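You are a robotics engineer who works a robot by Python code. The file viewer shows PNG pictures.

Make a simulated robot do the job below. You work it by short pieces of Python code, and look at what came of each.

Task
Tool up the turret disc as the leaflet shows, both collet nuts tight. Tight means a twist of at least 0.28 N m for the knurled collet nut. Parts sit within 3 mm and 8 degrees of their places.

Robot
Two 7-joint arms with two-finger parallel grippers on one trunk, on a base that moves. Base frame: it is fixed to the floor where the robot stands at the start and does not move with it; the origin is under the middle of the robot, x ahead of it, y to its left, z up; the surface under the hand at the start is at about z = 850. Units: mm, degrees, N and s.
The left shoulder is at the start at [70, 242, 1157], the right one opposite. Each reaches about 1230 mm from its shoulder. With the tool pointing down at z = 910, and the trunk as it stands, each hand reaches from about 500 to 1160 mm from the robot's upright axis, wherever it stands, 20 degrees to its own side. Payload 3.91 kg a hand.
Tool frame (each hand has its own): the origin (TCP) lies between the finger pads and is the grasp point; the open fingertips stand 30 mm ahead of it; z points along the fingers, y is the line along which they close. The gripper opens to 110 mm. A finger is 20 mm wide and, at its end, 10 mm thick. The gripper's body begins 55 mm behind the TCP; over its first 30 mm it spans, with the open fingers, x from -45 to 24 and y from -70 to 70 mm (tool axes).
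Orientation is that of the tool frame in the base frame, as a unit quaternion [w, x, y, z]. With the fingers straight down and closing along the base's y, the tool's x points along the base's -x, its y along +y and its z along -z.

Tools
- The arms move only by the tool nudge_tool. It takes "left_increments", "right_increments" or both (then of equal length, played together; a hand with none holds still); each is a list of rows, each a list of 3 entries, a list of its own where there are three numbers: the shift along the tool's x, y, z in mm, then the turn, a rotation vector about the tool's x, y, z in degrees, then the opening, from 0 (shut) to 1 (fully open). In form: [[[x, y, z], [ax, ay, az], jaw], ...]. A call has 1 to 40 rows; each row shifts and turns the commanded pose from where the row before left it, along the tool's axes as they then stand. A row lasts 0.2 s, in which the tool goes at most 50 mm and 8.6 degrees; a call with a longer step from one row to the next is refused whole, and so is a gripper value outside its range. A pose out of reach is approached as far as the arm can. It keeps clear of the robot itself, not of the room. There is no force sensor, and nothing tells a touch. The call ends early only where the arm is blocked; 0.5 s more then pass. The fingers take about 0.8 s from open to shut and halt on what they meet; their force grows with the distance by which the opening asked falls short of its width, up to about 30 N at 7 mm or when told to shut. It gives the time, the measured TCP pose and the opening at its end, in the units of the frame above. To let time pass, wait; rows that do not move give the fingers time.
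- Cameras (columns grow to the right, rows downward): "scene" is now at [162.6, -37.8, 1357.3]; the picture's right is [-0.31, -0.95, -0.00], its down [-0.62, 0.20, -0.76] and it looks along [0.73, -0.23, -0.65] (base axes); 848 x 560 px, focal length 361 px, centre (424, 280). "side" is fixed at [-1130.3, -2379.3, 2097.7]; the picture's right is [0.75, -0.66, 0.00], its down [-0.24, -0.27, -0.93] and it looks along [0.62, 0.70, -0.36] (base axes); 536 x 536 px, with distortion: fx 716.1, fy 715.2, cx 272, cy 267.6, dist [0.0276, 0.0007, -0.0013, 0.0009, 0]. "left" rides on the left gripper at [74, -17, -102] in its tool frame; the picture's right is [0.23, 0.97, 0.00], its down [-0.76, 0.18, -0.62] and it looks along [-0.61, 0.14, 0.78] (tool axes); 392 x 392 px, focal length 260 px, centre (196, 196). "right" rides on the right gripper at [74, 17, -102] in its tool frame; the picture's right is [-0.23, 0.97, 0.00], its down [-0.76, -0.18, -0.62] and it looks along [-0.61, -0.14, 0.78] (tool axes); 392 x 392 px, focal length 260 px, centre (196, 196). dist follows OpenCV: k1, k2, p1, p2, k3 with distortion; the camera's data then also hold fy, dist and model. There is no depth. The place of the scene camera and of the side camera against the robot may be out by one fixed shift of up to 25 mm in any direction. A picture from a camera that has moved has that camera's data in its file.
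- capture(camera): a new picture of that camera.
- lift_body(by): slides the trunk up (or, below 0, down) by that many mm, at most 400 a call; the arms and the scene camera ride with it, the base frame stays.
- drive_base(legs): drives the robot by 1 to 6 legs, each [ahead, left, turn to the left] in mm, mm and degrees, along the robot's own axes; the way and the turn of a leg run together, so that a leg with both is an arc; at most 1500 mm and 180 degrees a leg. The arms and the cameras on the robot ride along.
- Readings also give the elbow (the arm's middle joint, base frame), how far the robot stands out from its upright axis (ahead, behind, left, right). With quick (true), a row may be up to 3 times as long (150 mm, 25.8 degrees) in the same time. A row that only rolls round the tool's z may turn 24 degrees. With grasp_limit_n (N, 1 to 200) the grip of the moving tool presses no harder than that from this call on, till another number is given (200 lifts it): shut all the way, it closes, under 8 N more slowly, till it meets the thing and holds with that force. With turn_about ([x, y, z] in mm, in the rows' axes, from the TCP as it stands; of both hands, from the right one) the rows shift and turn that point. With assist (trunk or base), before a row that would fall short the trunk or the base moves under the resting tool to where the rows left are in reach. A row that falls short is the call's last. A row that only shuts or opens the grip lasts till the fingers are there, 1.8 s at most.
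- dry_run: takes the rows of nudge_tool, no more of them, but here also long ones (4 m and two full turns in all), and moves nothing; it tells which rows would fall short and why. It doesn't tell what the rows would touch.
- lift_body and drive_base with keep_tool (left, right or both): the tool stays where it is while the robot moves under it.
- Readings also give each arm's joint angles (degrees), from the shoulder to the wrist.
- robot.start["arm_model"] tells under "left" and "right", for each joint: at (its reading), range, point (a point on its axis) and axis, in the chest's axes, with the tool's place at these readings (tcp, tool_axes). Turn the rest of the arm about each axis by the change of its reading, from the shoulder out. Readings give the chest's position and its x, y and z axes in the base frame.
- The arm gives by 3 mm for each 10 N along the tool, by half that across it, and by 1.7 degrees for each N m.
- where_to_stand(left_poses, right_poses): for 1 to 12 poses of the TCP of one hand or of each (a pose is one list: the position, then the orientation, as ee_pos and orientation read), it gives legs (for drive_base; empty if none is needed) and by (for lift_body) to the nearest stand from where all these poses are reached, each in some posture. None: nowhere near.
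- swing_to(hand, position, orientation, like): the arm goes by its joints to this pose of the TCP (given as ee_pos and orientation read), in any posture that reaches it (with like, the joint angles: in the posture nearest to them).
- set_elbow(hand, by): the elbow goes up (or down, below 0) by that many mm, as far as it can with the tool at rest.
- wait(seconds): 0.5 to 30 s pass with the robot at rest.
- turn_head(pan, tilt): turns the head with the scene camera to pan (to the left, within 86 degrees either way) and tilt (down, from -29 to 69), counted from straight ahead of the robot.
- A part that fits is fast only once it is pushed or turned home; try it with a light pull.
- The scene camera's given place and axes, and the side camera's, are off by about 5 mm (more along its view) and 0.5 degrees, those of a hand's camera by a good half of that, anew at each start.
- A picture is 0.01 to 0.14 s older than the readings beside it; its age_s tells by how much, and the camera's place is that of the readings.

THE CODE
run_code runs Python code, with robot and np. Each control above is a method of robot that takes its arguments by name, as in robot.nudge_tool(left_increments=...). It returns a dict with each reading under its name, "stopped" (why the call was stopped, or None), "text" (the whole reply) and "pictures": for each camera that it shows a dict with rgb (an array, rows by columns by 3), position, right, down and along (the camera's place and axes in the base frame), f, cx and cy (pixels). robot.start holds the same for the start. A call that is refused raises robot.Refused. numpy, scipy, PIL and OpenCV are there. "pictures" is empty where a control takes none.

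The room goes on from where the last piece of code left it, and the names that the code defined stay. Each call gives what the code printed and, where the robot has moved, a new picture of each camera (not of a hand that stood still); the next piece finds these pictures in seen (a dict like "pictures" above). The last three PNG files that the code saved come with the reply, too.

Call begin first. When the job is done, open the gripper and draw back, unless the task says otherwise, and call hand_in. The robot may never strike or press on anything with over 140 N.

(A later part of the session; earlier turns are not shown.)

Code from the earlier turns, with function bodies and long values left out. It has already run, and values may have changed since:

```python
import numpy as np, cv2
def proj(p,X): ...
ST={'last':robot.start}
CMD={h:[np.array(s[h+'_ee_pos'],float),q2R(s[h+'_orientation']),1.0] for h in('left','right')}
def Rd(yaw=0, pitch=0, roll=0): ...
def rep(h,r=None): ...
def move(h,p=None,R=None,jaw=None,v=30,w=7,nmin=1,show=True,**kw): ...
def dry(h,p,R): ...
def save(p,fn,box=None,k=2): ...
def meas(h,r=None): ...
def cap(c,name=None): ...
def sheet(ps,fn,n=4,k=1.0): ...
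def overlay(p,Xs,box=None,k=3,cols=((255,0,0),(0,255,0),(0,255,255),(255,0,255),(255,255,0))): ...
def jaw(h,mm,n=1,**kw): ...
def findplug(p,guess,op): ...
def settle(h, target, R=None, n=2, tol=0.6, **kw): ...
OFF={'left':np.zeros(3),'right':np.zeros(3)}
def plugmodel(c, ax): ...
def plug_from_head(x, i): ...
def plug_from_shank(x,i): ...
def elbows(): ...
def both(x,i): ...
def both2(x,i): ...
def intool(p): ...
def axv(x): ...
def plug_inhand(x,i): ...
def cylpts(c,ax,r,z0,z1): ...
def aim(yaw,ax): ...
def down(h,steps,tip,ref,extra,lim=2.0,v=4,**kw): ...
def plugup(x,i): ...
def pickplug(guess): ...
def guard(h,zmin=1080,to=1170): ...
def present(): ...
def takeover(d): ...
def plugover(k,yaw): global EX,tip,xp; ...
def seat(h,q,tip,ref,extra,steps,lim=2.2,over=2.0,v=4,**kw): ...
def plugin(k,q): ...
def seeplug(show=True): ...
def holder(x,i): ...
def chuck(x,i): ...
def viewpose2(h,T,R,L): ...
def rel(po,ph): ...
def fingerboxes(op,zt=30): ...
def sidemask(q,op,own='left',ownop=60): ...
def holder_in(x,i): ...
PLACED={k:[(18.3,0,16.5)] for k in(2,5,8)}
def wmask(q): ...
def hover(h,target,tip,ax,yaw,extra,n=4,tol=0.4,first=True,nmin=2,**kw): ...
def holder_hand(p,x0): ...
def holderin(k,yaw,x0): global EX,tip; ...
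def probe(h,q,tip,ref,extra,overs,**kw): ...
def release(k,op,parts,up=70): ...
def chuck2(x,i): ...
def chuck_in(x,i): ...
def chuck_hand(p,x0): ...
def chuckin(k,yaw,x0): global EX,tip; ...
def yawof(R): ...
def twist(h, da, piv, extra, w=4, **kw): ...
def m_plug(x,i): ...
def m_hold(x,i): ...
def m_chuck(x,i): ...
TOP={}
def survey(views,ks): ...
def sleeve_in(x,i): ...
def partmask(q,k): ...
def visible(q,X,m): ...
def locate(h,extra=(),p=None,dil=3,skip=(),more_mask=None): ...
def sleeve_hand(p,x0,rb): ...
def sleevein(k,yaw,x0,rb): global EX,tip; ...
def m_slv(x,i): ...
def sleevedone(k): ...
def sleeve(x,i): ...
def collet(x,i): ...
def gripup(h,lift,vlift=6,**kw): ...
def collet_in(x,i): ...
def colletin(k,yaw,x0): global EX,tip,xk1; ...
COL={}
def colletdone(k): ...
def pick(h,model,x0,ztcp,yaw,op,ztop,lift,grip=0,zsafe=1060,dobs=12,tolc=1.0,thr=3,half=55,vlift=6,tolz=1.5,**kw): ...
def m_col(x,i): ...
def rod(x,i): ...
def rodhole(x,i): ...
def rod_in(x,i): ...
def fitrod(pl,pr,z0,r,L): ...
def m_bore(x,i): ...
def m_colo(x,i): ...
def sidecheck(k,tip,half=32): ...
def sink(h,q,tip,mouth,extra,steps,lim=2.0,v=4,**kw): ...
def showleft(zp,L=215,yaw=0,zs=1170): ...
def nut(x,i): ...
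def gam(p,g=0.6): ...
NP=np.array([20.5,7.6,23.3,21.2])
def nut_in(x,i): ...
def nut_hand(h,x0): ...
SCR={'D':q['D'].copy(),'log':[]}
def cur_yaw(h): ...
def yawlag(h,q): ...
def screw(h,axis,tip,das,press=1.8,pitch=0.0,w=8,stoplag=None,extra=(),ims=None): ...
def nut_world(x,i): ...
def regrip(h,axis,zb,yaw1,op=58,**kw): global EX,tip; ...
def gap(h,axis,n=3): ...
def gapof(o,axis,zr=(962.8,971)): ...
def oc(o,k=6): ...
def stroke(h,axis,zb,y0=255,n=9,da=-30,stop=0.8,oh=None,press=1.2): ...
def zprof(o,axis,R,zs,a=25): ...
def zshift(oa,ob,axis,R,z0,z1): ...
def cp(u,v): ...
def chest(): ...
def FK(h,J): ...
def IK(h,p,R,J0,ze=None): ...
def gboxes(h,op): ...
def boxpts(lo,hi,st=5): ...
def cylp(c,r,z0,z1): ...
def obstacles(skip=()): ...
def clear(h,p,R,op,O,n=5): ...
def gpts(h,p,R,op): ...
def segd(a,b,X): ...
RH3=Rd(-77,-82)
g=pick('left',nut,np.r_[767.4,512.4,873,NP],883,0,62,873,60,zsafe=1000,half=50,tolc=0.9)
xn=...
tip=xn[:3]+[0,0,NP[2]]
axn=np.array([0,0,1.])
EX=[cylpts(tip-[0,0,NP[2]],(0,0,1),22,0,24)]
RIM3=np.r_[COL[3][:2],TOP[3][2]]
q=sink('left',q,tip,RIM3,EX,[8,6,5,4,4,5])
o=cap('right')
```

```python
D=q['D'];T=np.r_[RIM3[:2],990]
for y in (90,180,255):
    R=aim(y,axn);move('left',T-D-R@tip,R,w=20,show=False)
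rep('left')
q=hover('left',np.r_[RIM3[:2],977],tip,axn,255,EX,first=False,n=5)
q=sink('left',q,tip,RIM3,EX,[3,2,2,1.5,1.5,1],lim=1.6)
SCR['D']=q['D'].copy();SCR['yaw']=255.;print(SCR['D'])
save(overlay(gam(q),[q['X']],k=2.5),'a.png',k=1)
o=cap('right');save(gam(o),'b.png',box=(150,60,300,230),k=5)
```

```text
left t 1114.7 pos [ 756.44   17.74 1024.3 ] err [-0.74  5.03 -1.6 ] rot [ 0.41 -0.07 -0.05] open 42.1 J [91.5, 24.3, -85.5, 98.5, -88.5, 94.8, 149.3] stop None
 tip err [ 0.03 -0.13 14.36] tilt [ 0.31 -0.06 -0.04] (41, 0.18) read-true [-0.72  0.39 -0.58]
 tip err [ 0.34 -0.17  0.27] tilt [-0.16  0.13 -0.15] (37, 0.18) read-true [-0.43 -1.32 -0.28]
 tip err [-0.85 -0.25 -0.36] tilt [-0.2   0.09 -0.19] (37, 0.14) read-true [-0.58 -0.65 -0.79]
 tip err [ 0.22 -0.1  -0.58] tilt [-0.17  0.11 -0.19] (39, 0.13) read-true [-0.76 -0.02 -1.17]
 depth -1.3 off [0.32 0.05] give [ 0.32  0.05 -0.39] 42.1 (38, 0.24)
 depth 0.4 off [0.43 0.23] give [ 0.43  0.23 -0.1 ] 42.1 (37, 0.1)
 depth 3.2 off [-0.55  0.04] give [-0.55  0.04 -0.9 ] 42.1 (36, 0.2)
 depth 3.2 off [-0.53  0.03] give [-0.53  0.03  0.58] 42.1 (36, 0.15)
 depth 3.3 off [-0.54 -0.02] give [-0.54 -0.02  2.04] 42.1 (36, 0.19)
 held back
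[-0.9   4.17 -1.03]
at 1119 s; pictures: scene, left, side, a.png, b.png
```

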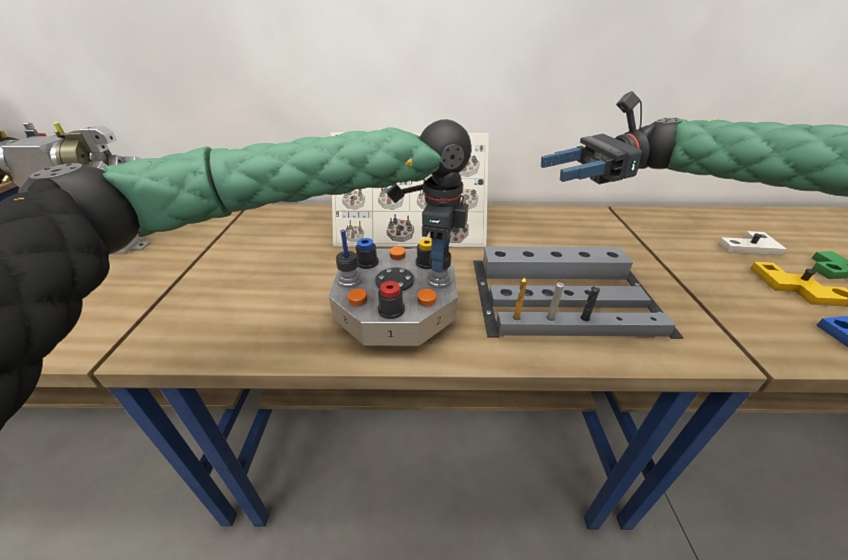

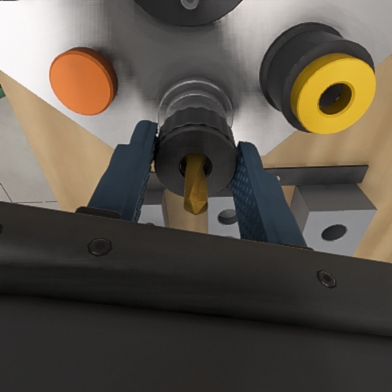

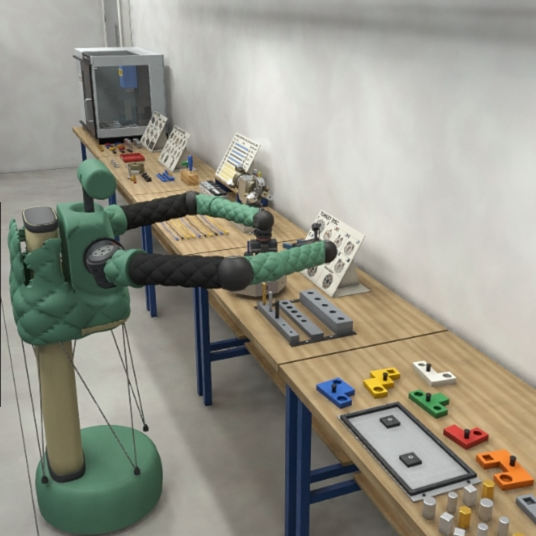

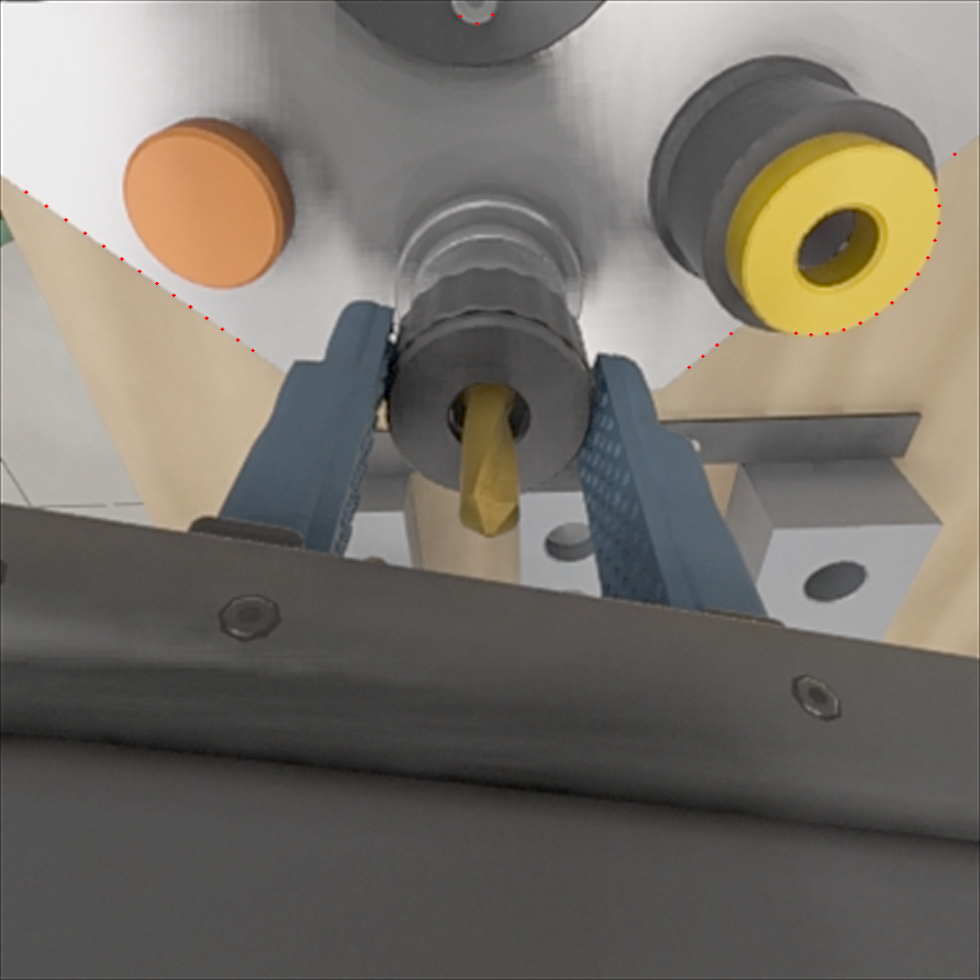

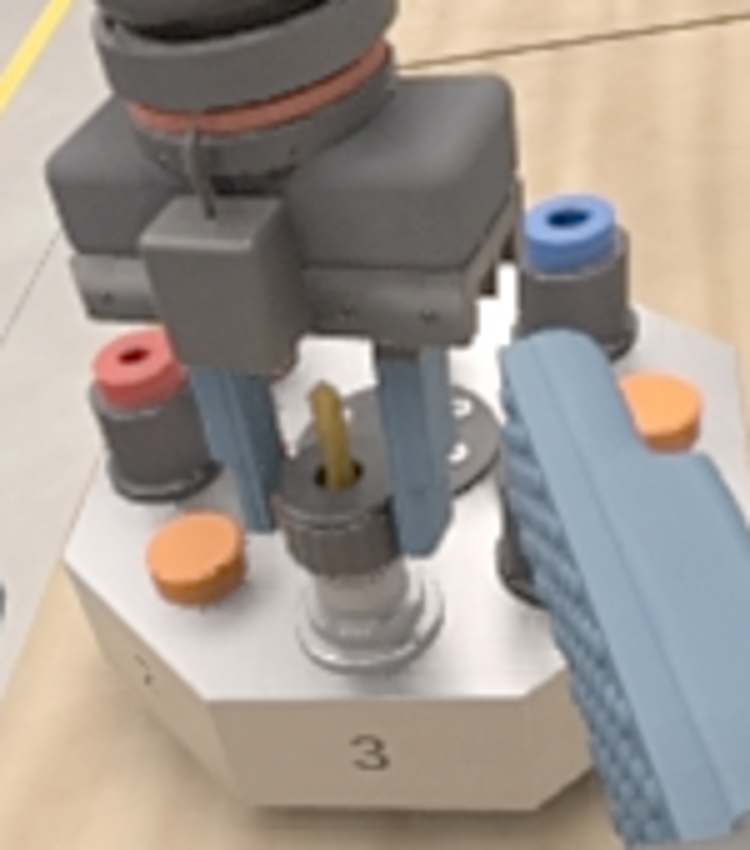

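```python
SCR['log']=[];lims=[]
q=screw('left',RIM3,tip,[-15,-15]+[-30]*8,press=1.6,pitch=1.5,extra=EX,ims=lims,stoplag=0.9)
sheet(lims,'a.png',n=5)
zb=RIM3[2]-SCR['log'][-1][1];print(zb)
```

```text
yaw  240 depth 3.44 lag [0.04 0.01 0.14] give [-0.53  0.03  1.48] 42.1 (36, 0.22) J7 134.4
 yaw  225 depth 3.89 lag [ 0.12  0.03 -0.07] give [-0.48 -0.18  1.22] 42.1 (72, 0.33) J7 119.2
 yaw  195 depth 4.16 lag [ 0.19 -0.02 -0.02] give [-0.73 -0.06  1.45] 42.1 (86, 0.36) J7 89.1
 yaw  165 depth 4.23 lag [ 0.31 -0.04 -0.09] give [-0.75 -0.1   1.65] 42.1 (90, 0.34) J7 59.2
 yaw  135 depth 4.38 lag [ 0.02 -0.07  0.19] give [-0.48  0.37  1.58] 42.1 (63, 0.12) J7 29.5
 yaw  105 depth 4.40 lag [-0.15 -0.12  0.04] give [-0.56  0.77  1.7 ] 42.1 (72, 0.3) J7 -0.7
 yaw   75 depth 4.49 lag [-0.17 -0.05 -0.1 ] give [-0.41  0.73  1.63] 42.1 (94, 0.33) J7 -30.8
 yaw   45 depth 4.99 lag [-0.18 -0.1   0.19] give [-0.3   0.64  1.23] 42.1 (68, 0.44) J7 -60.5
 yaw   15 depth 5.07 lag [-0.1   0.07 -0.01] give [0.03 0.24 1.65] 42.1 (75, 0.17) J7 -90.8
 yaw  -15 depth 5.18 lag [-0.1  -0.    0.13] give [ 0.15 -0.05  1.61] 42.1 (97, 0.21) J7 -120.6
966.8821669935857
at 1129 s; pictures: scene, left, side, a.png
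```

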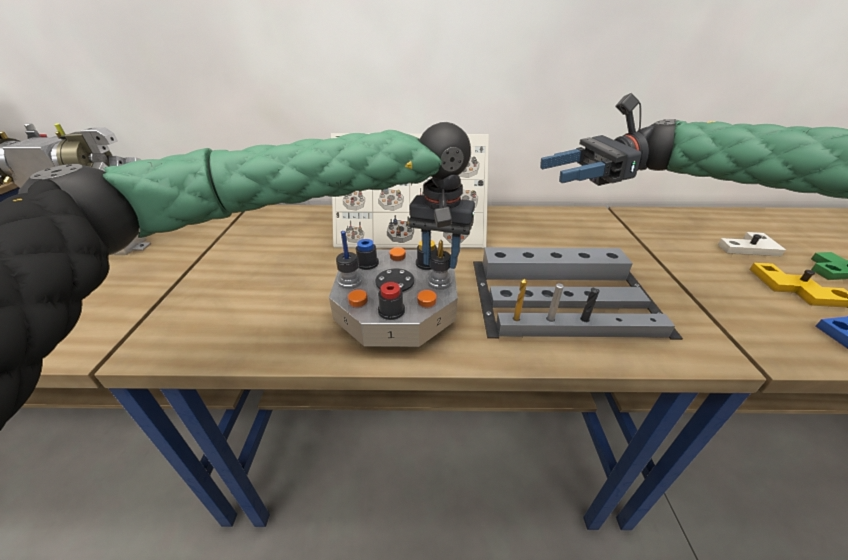

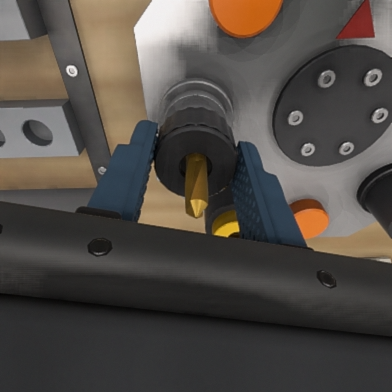

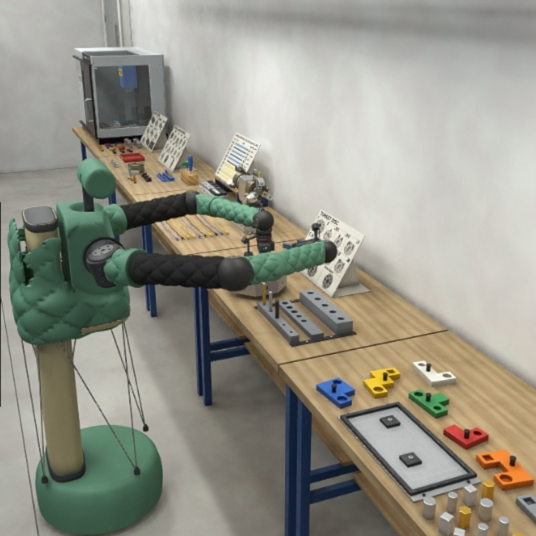

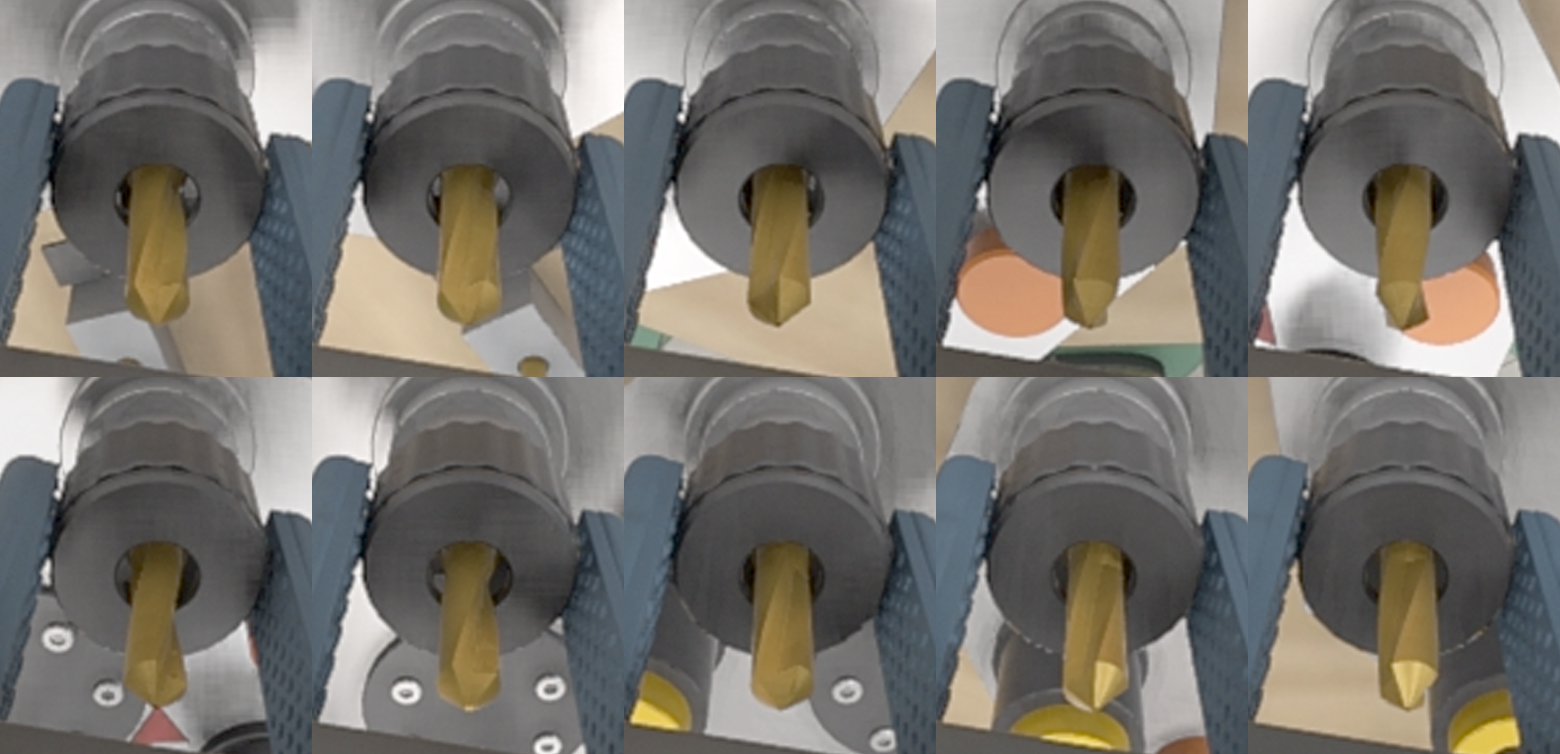

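```python
for zb in (967.2,966.1,965.0):
    q,obs,lims=stroke('left',RIM3,zb)
    if SCR['log'][-1][2]>0.8: break
sheet(lims,'a.png',n=5)
```

```text
regrip e [-0.46 -0.24 -0.58] tip [ 0.34  0.24 34.08] open 42.6 D [-1.04  4.4  -0.67] lag [ 0.31 -0.28 -0.29]
 yaw  225 depth 5.40 lag [-0.   -0.32 -0.05] give [-0.05 -0.23  0.79] 42.6 (71, 0.36) J7 119.2
 yaw  195 depth 5.83 lag [-0.06 -0.26 -0.15] give [-0.53 -0.35  0.89] 42.6 (82, 0.38) J7 89.0
 yaw  165 depth 5.89 lag [-0.15  0.15 -0.16] give [-0.33 -0.19  1.27] 42.6 (87, 0.33) J7 58.9
 yaw  135 depth 6.15 lag [-0.17  0.01  0.15] give [-0.53  0.1   1.07] 42.6 (62, 0.12) J7 29.3
 yaw  105 depth 6.15 lag [-0.06  0.07 -0.1 ] give [-0.7   0.31  1.32] 42.6 (71, 0.38) J7 -1.0
 yaw   75 depth 6.35 lag [-0.08  0.15 -0.06] give [-0.31  0.46  1.13] 42.6 (93, 0.26) J7 -30.9
 yaw   45 depth 6.69 lag [-0.11  0.01  0.14] give [-0.42  0.61  0.98] 42.6 (68, 0.4) J7 -60.5
 yaw   15 depth 7.05 lag [ 0.12 -0.11 -0.05] give [-0.14  0.37  0.97] 42.6 (73, 0.16) J7 -90.7
 yaw  -15 depth 6.87 lag [ 0.04 -0.12  0.06] give [-0.02  0.12  1.5 ] 42.6 (96, 0.26) J7 -120.6
regrip e [ 0.26  0.29 -0.41] tip [-0.33  0.39 34.14] open 41.9 D [-0.96  4.61 -0.9 ] lag [ 0.15 -0.12 -0.08]
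 yaw  225 depth 6.62 lag [ 0.07 -0.12  0.1 ] give [-0.14 -0.13  0.67] 41.9 (70, 0.33) J7 119.4
 yaw  195 depth 6.94 lag [-0.03 -0.11  0.12] give [-0.19 -0.21  1.01] 41.9 (83, 0.41) J7 89.3
 yaw  165 depth 6.86 lag [-0.05 -0.03 -0.24] give [-0.71 -0.26  1.4 ] 41.9 (86, 0.45) J7 59.0
 yaw  135 depth 7.06 lag [ 0.01  0.18 -0.04] give [-0.38 -0.06  1.13] 41.9 (61, 0.14) J7 29.1
 yaw  105 depth 7.22 lag [-0.13  0.17  0.1 ] give [-0.38  0.17  1.16] 41.9 (72, 0.31) J7 -0.8
 yaw   75 depth 7.31 lag [-0.04  0.06 -0.23] give [-0.56  0.14  1.23] 41.9 (90, 0.22) J7 -30.9
 yaw   45 depth 7.86 lag [-0.06  0.06  0.06] give [-0.6   0.32  0.77] 41.9 (66, 0.49) J7 -60.6
 yaw   15 depth 7.69 lag [-0.03  0.1   0.02] give [-0.3   0.27  1.5 ] 41.9 (73, 0.16) J7 -90.6
 yaw  -15 depth 7.77 lag [ 0.08 -0.   -0.25] give [-0.22  0.11  1.25] 41.9 (98, 0.25) J7 -120.9
regrip e [-0.72  0.76  0.22] tip [-0.35  0.6  33.72] open 42.1 D [-1.26  4.61 -0.84] lag [ 0.18  0.16 -0.13]
 yaw  225 depth 7.68 lag [ 0.16  0.19 -0.12] give [-0.12 -0.27  0.69] 42.1 (70, 0.39) J7 119.0
 yaw  195 depth 8.01 lag [ 0.09  0.09 -0.14] give [ 0.21 -0.16  1.  ] 42.1 (82, 0.37) J7 88.9
 yaw  165 depth 8.30 lag [ 0.3  -0.13 -0.01] give [-0.33 -0.55  1.02] 41.6 (88, 0.33) J7 59.2
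 yaw  135 depth 8.32 lag [ 0.1  -0.19  0.03] give [-0.35 -0.37  1.31] 41.6 (62, 0.16) J7 29.3
 yaw  105 depth 8.31 lag [-0.05 -0.16 -0.01] give [-0.63 -0.09  1.33] 41.6 (69, 0.27) J7 -0.7
 yaw   75 depth 8.28 lag [-0.07 -0.08 -0.4 ] give [-0.93 -0.07  1.35] 41.6 (88, 0.29) J7 -31.1
 yaw   45 depth 8.94 lag [-0.22  0.   -0.06] give [-1.    0.13  0.66] 41.6 (64, 0.4) J7 -60.8
 yaw   15 depth 8.96 lag [-0.13 -0.02 -0.01] give [-0.78  0.24  1.3 ] 41.6 (71, 0.16) J7 -90.6
 yaw  -15 depth 8.91 lag [-0.11  0.08 -0.15] give [-0.56  0.23  1.39] 41.6 (98, 0.24) J7 -120.9
at 1181 s; pictures: scene, left, side, a.png
```

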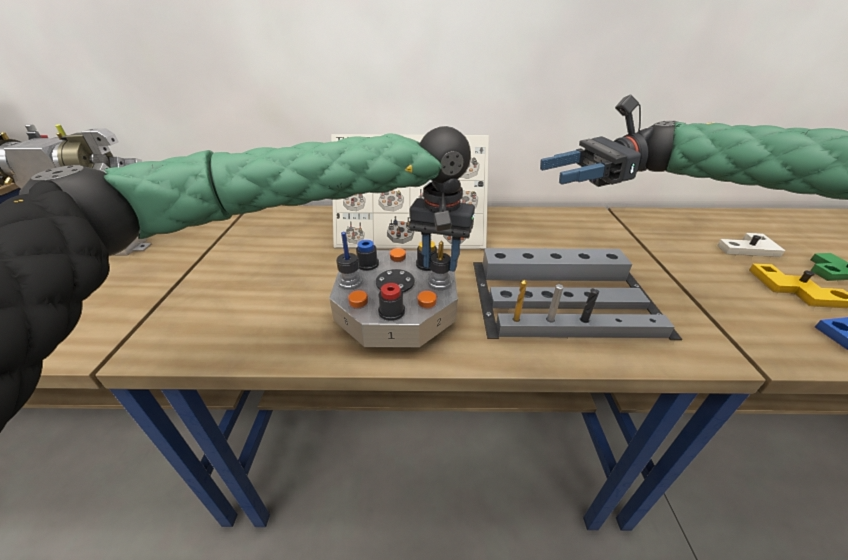

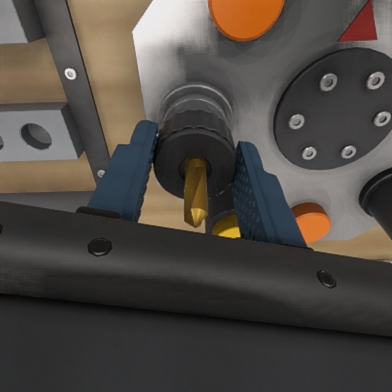

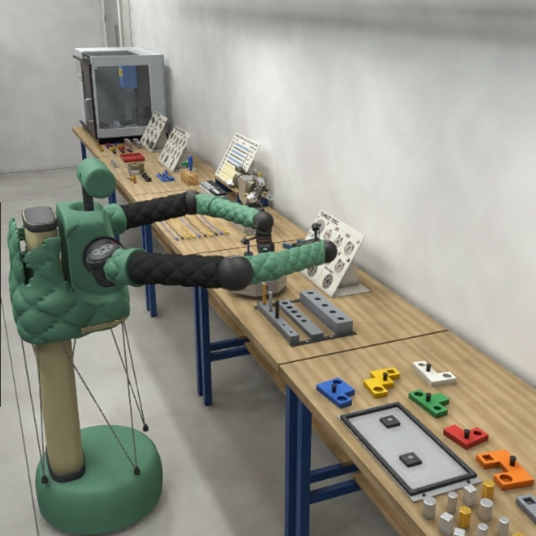

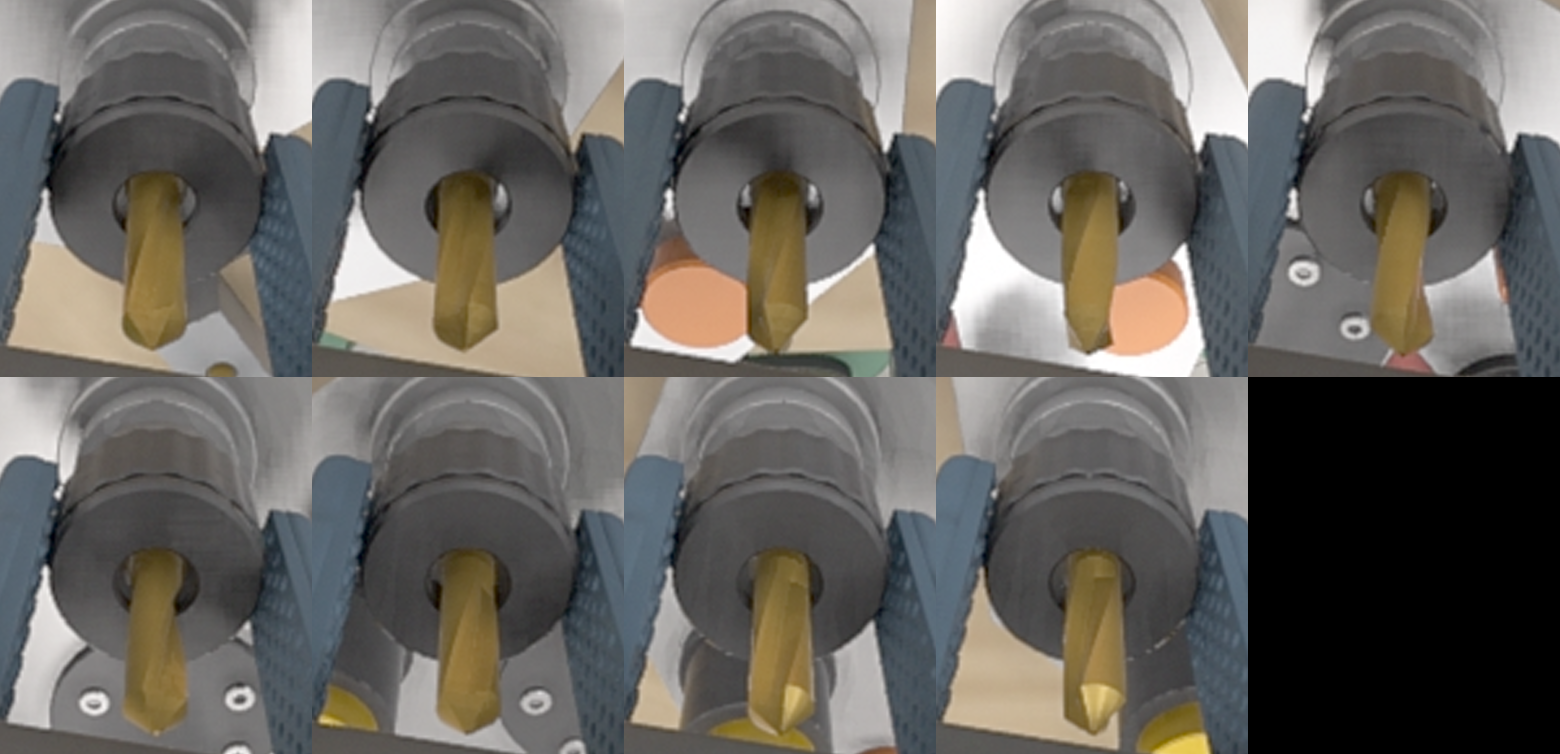

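```python
L2=[]
for zb in (964.2,963.2):
    q,obs,lims=stroke('left',RIM3,zb);L2+=[cv2.resize(i,None,fx=.55,fy=.55,interpolation=cv2.INTER_AREA) for i in lims]
    if SCR['log'][-1][2]>0.8: break
sheet(L2,'b.png',n=9)
sheet(lims,'a.png',n=5)
```

```text
regrip e [-0.72 -0.7   0.32] tip [ 0.78  0.33 33.77] open 42.1 D [-0.9   4.41 -1.08] lag [0.06 0.08 0.01]
 yaw  225 depth 8.34 lag [0.08 0.17 0.03] give [-0.13 -0.33  0.85] 42.1 (69, 0.3) J7 119.2
 yaw  195 depth 8.75 lag [-0.08 -0.1  -0.05] give [-0.78 -0.17  0.91] 42.1 (81, 0.43) J7 89.2
 yaw  165 depth 8.77 lag [ 0.03 -0.06 -0.1 ] give [-0.71 -0.06  1.3 ] 42.1 (87, 0.34) J7 59.2
 yaw  135 depth 9.00 lag [-0.07 -0.11 -0.09] give [-0.9   0.14  1.1 ] 42.1 (62, 0.24) J7 29.2
 yaw  105 depth 9.02 lag [-0.17  0.04 -0.05] give [-0.68  0.29  1.31] 42.1 (71, 0.22) J7 -0.8
 yaw   75 depth 9.12 lag [-0.1   0.05  0.12] give [-0.66  0.73  1.23] 42.1 (88, 0.24) J7 -30.7
 yaw   45 depth 9.50 lag [-0.06  0.08 -0.14] give [-0.76  0.78  0.95] 42.1 (64, 0.58) J7 -60.8
 yaw   15 depth 9.84 lag [0.08 0.12 0.01] give [-0.44  0.37  0.99] 42.1 (71, 0.13) J7 -90.7
 yaw  -15 depth 9.75 lag [0.11 0.11 0.07] give [-0.1   0.17  1.42] 42.1 (97, 0.26) J7 -120.8
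regrip e [-0.14 -0.28 -0.32] tip [ 0.33  0.44 34.38] open 42.6 D [-1.23  4.19 -1.36] lag [ 0.11  0.08 -0.1 ]
 yaw  225 depth 9.37 lag [ 0.08 -0.02 -0.09] give [-0.46 -0.2   0.82] 42.6 (69, 0.44) J7 119.2
 yaw  195 depth 9.72 lag [ 0.03 -0.04 -0.17] give [-0.79 -0.12  1.02] 42.6 (82, 0.35) J7 89.0
 yaw  165 depth 9.87 lag [ 0.13 -0.01 -0.23] give [-0.79 -0.07  1.18] 42.6 (86, 0.29) J7 59.0
 yaw  135 depth 10.03 lag [ 0.1  -0.01 -0.04] give [-0.46  0.1   1.18] 42.0 (61, 0.13) J7 29.2
 yaw  105 depth 10.17 lag [-0.04  0.32 -0.01] give [-0.51 -0.03  1.19] 42.0 (72, 0.3) J7 -1.0
 yaw   75 depth 10.53 lag [-0.36  0.08 -0.02] give [-0.86  0.32  0.96] 41.5 (87, 0.24) J7 -30.9
 yaw   45 depth 11.57 lag [-0.4   0.02  0.21] give [-0.65  0.52  0.28] 41.1 (66, 0.41) J7 -60.5
 yaw   15 depth 11.72 lag [-0.25  0.18 -0.09] give [-0.58  0.4   1.18] 41.1 (70, 0.18) J7 -90.8
 yaw  -15 depth 11.55 lag [-0.38  0.16 -0.12] give [-0.36  0.17  1.49] 41.1 (95, 0.29) J7 -121.0
at 1217 s; pictures: scene, side, b.png, a.png
```

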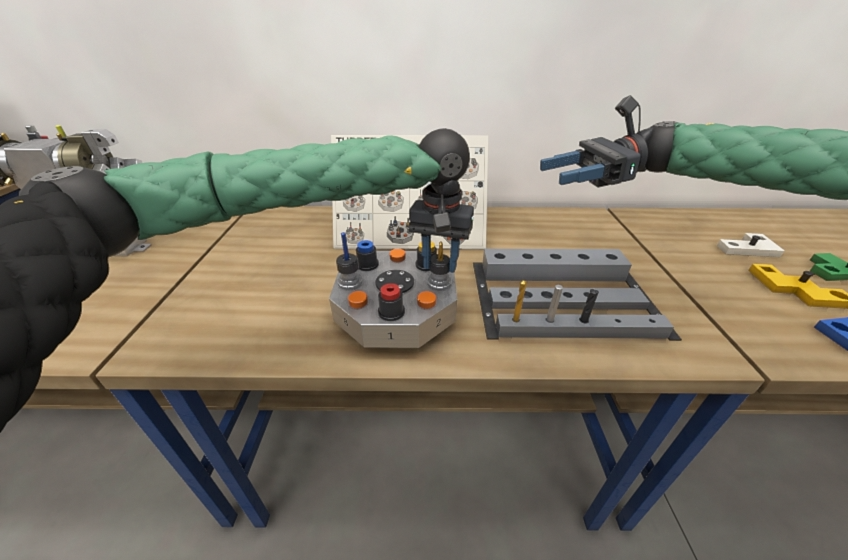

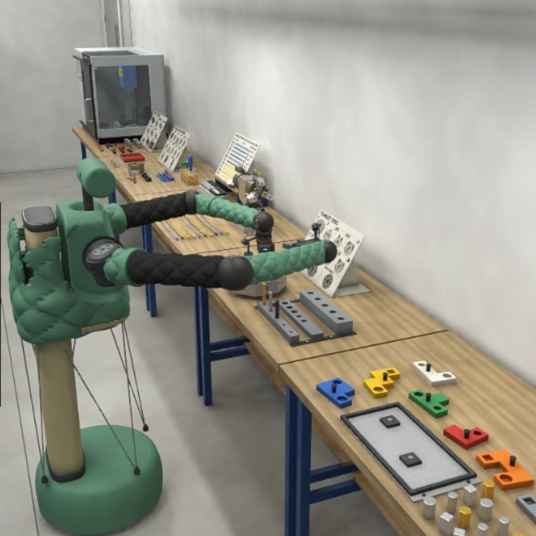

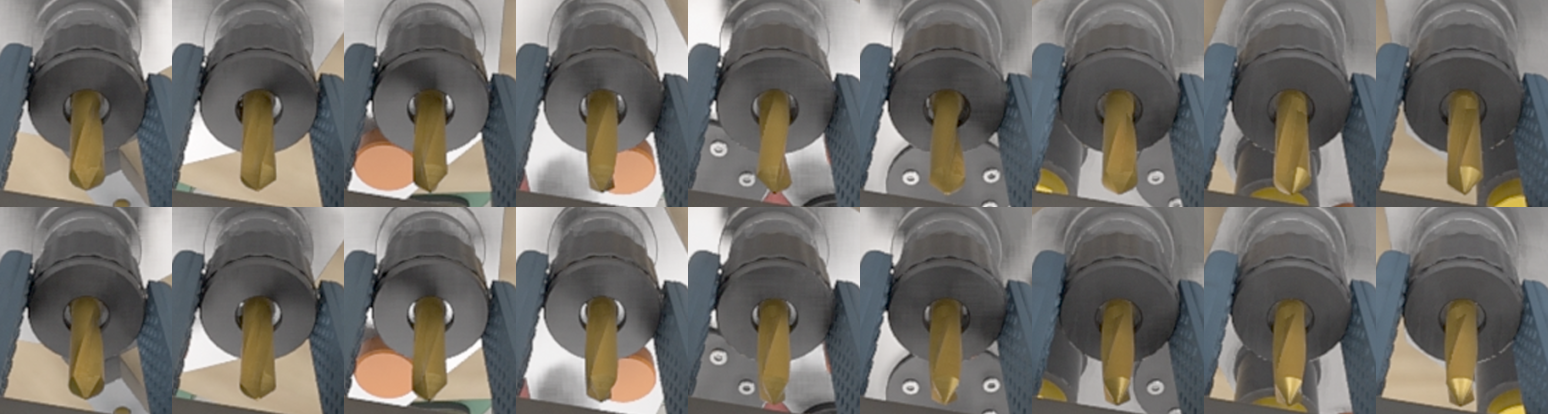

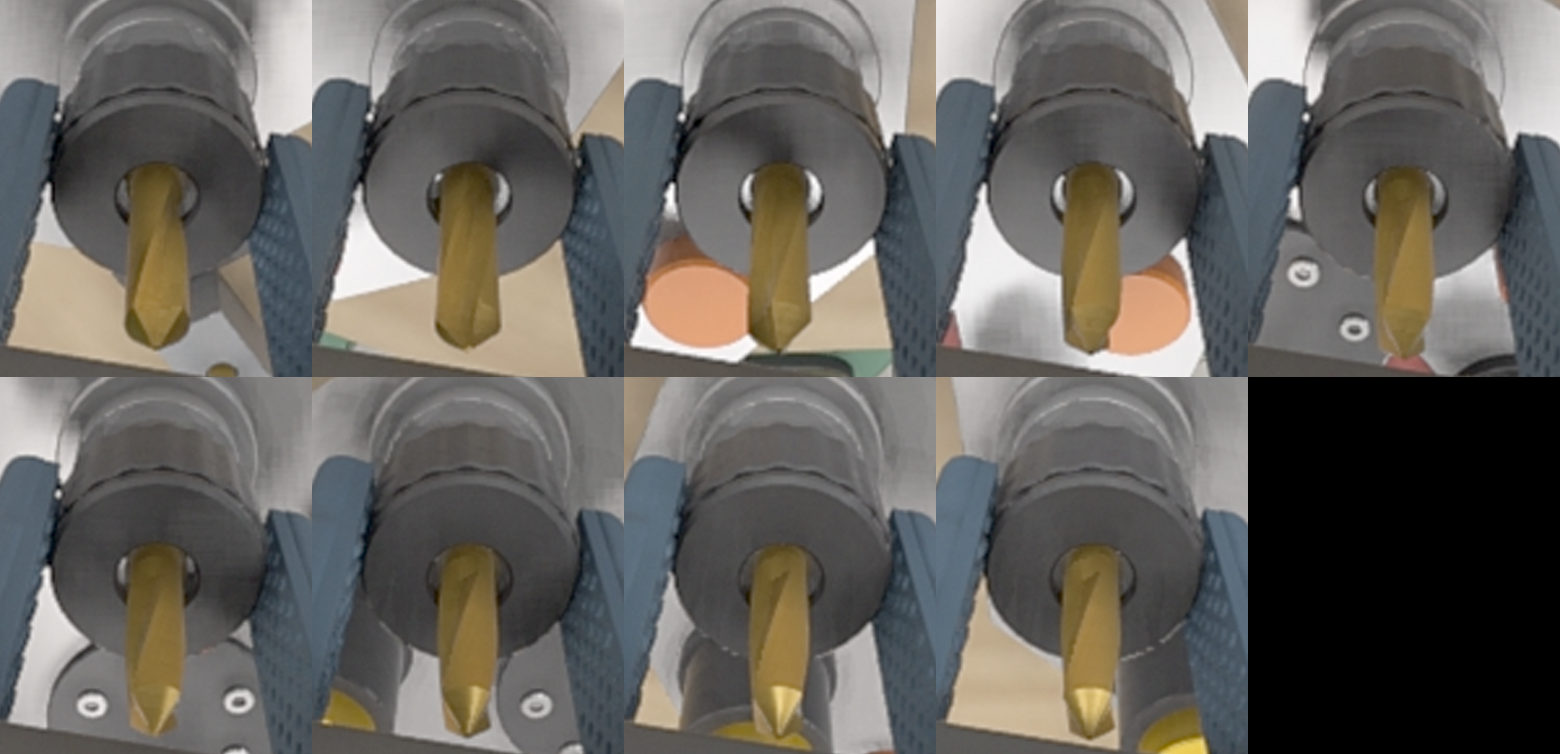

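```python
move('left',CMD['left'][0]+[0,0,1.5],show=False);jaw('left',58,show=False)
move('left',np.r_[RIM3[:2],1075]-SCR['D'],v=10,show=False)
for y in (120,270): move('left',None,Rd(y),w=20,show=False)
SCR['yaw']=270.
PLACED[3]=[(25,0,9),(20,0,17),(16,0,45),(22,33,58),(5.5,54,99)]
PH3=np.r_[755.98,17.4,942.5]-22*RH3[:,2];SO=PH3-50*RH3[:,2];print(PH3,SO)
O=obstacles()
for dz in (200,100,50,20,0): print(dz,clear('right',SO+[0,0,dz],RH3,60,O,4))
move('right',SO+[0,-20,200]+[4,2,0],v=25,show=False)
move('right',SO+[0,0,100]+[4,2,0],v=20);guard('right',1240,1270);print(elbows())
qr=locate('right');print(qr['true'][0]-CMD['right'][0],qr['fit'],yawlag('right',qr))
save(overlay(gam(qr),[qr['X']],k=2.5),'a.png',k=1)
```

```text
[760.88  -3.83 945.56] [772.02 -52.07 952.52]
200 [(120.4, 'tipB', 'st3'), (120.5, 'tipA', 'st3'), (132.5, 'finB', 'st3'), (132.6, 'finA', 'st3')]
100 [(36.8, 'body', 'drill'), (46.9, 'body2', 'drill'), (48.0, 'tipB', 'st3'), (48.3, 'tipA', 'st3')]
50 [(16.8, 'body', 'drill'), (27.5, 'body2', 'drill'), (30.3, 'tipB', 'st3'), (30.5, 'tipA', 'st3')]
20 [(16.8, 'body', 'drill'), (24.6, 'body2', 'drill'), (28.1, 'tipB', 'st3'), (28.3, 'tipA', 'st3')]
0 [(10.0, 'tipA', 'disc'), (12.3, 'body', 'row3'), (12.6, 'body2', 'row3'), (16.8, 'body', 'drill')]
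right t 1229.2 pos [ 772.33  -51.46 1055.  ] err [-3.69 -1.39  2.48] rot [ 0.07  0.02 -0.55] open 60.1 J [99.7, 48.2, -110.9, 97.6, 5.0, 54.1, -102.4] stop None
elbow right 1212.0 -> 1264.8
[array([ 562.17,  488.54, 1277.2 ]), array([ 455.55, -548.68, 1264.8 ])]
[-2.42 -1.4   1.21] (92, 0.29) [ 0.11  0.05 -0.37]
at 1230 s; pictures: scene, right, left, side, a.png
```

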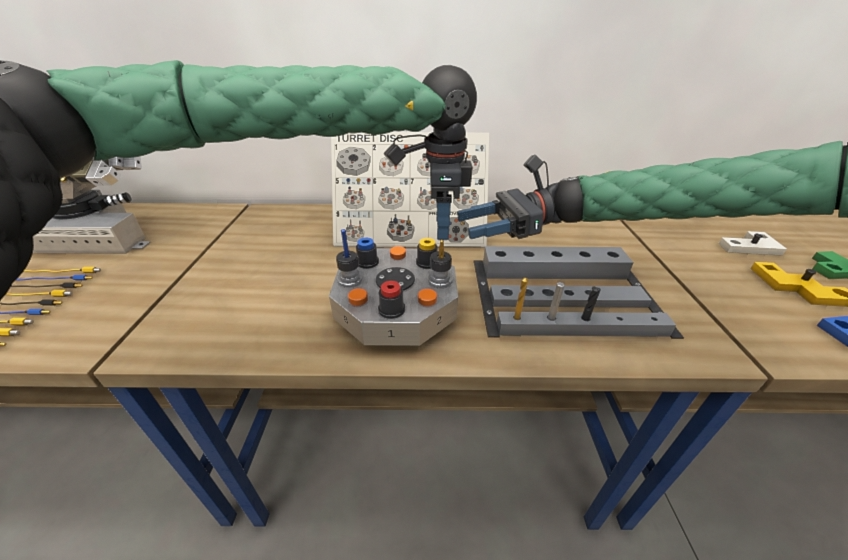

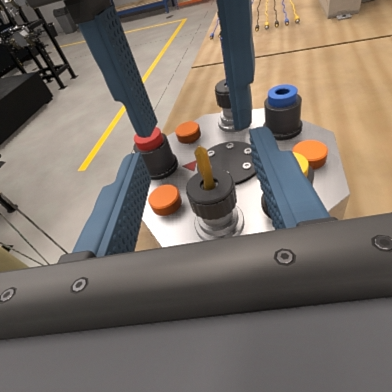

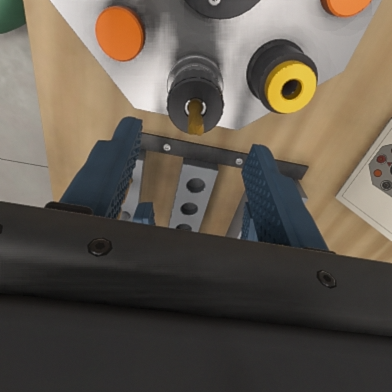

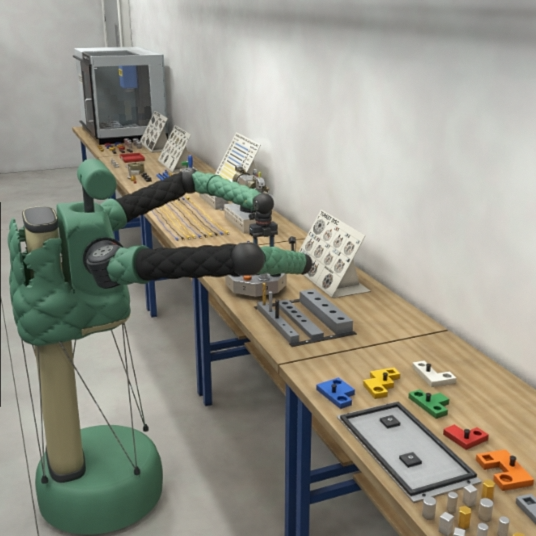

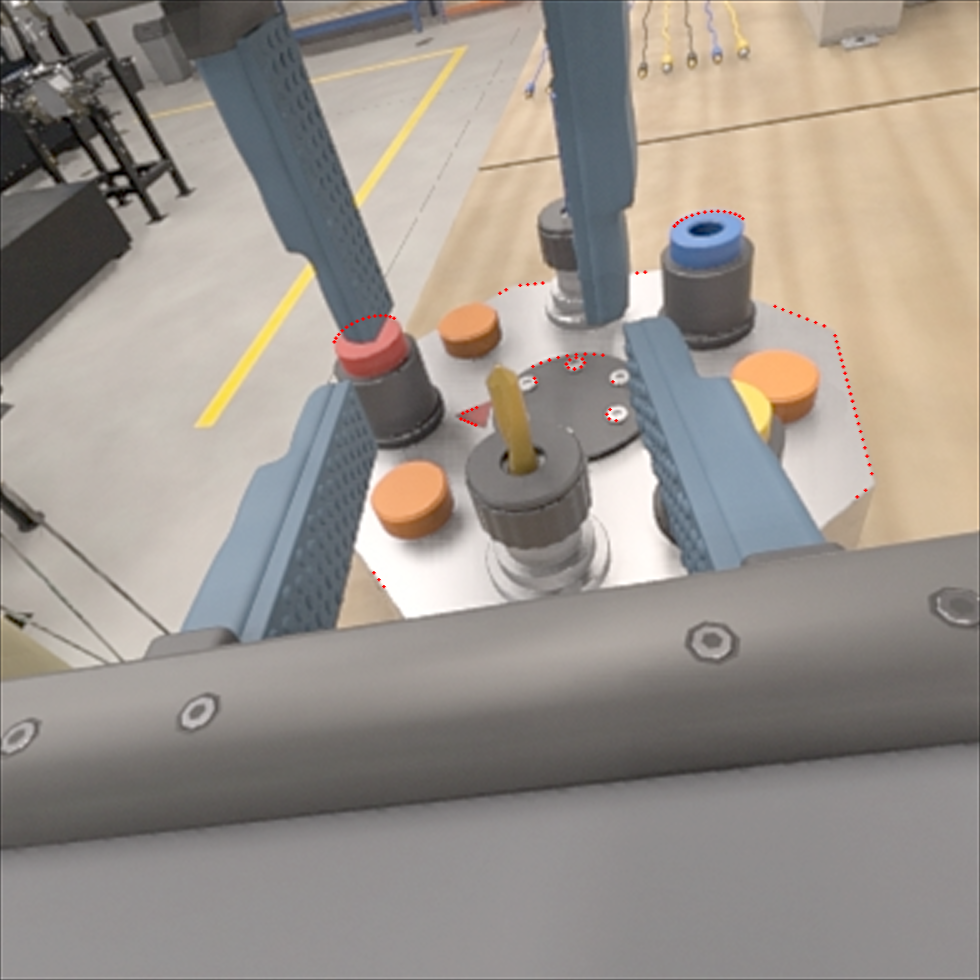

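```python
def gmask_other(h):
    oh='left' if h=='right' else 'right'
    def f(q):
        p,R=meas(oh);m=np.zeros(q['rgb'].shape[:2],np.uint8)
        for lo,hi in gboxes(oh,ST['last'][oh+'_opening']).values():
            X=p+boxpts(np.array(lo,float),np.array(hi,float),10)@R.T;X=X[(X-q['position'])@q['along']>15]
            if len(X)>3: cv2.fillConvexPoly(m,cv2.convexHull(np.clip(proj(q,X),-3000,3000).astype(np.int32)),1)
        return cv2.dilate(m,np.ones((7,7),np.uint8))>0
    return f
def goto(h,P,R,Dh,v=8,n=3,tol=0.7):
    for i in range(n):
        move(h,P-Dh,R,v=v,show=False);q=locate(h,more_mask=gmask_other(h));e=q['true'][0]-P
        print(h,'err',e,'rot',yawlag(h,q),q['fit'],'read-true',q['T'][0]-q['true'][0],'elbow z',ST['last'][h+'_elbow'][2])
        Dh=0.5*Dh+0.5*(q['true'][0]-CMD[h][0])
        if np.abs(e).max()<tol: break
    return q,Dh
DR=qr['true'][0]-CMD['right'][0]
qr,DR=goto('right',SO+[0,0,55],RH3,DR,v=12,n=1);guard('right',1245,1270)
qr,DR=goto('right',SO+[0,0,20],RH3,DR,v=10,n=1);guard('right',1245,1270)
qr,DR=goto('right',SO+[0,0,3],RH3,DR,v=6,n=2)
s=cap('scene');save(gam(s),'b.png',box=(320,130,720,380),k=3.2)
save(overlay(gam(qr),[qr['X']],k=2.5),'a.png',k=1)
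sd=cap('side');save(gam(sd),'c.png',box=(200,200,360,340),k=6)
```

```text
right err [-0.79 -0.17 -1.39] rot [ 0.09  0.08 -0.36] (133, 0.33) read-true [-0.15 -0.43  0.28] elbow z 1244.9
elbow right 1244.9 -> 1270.3
right err [-2.19  1.4   0.38] rot [-0.01  0.03 -0.41] (128, 0.46) read-true [-0.14 -1.   -0.5 ] elbow z 1223.1
elbow right 1223.1 -> 1260.4
right err [ 0.   -0.39  0.4 ] rot [-0.02  0.02 -0.28] (120, 0.56) read-true [ 0.48 -0.99 -0.15] elbow z 1231.0
at 1236 s; pictures: scene, right, side, b.png, a.png, c.png
```

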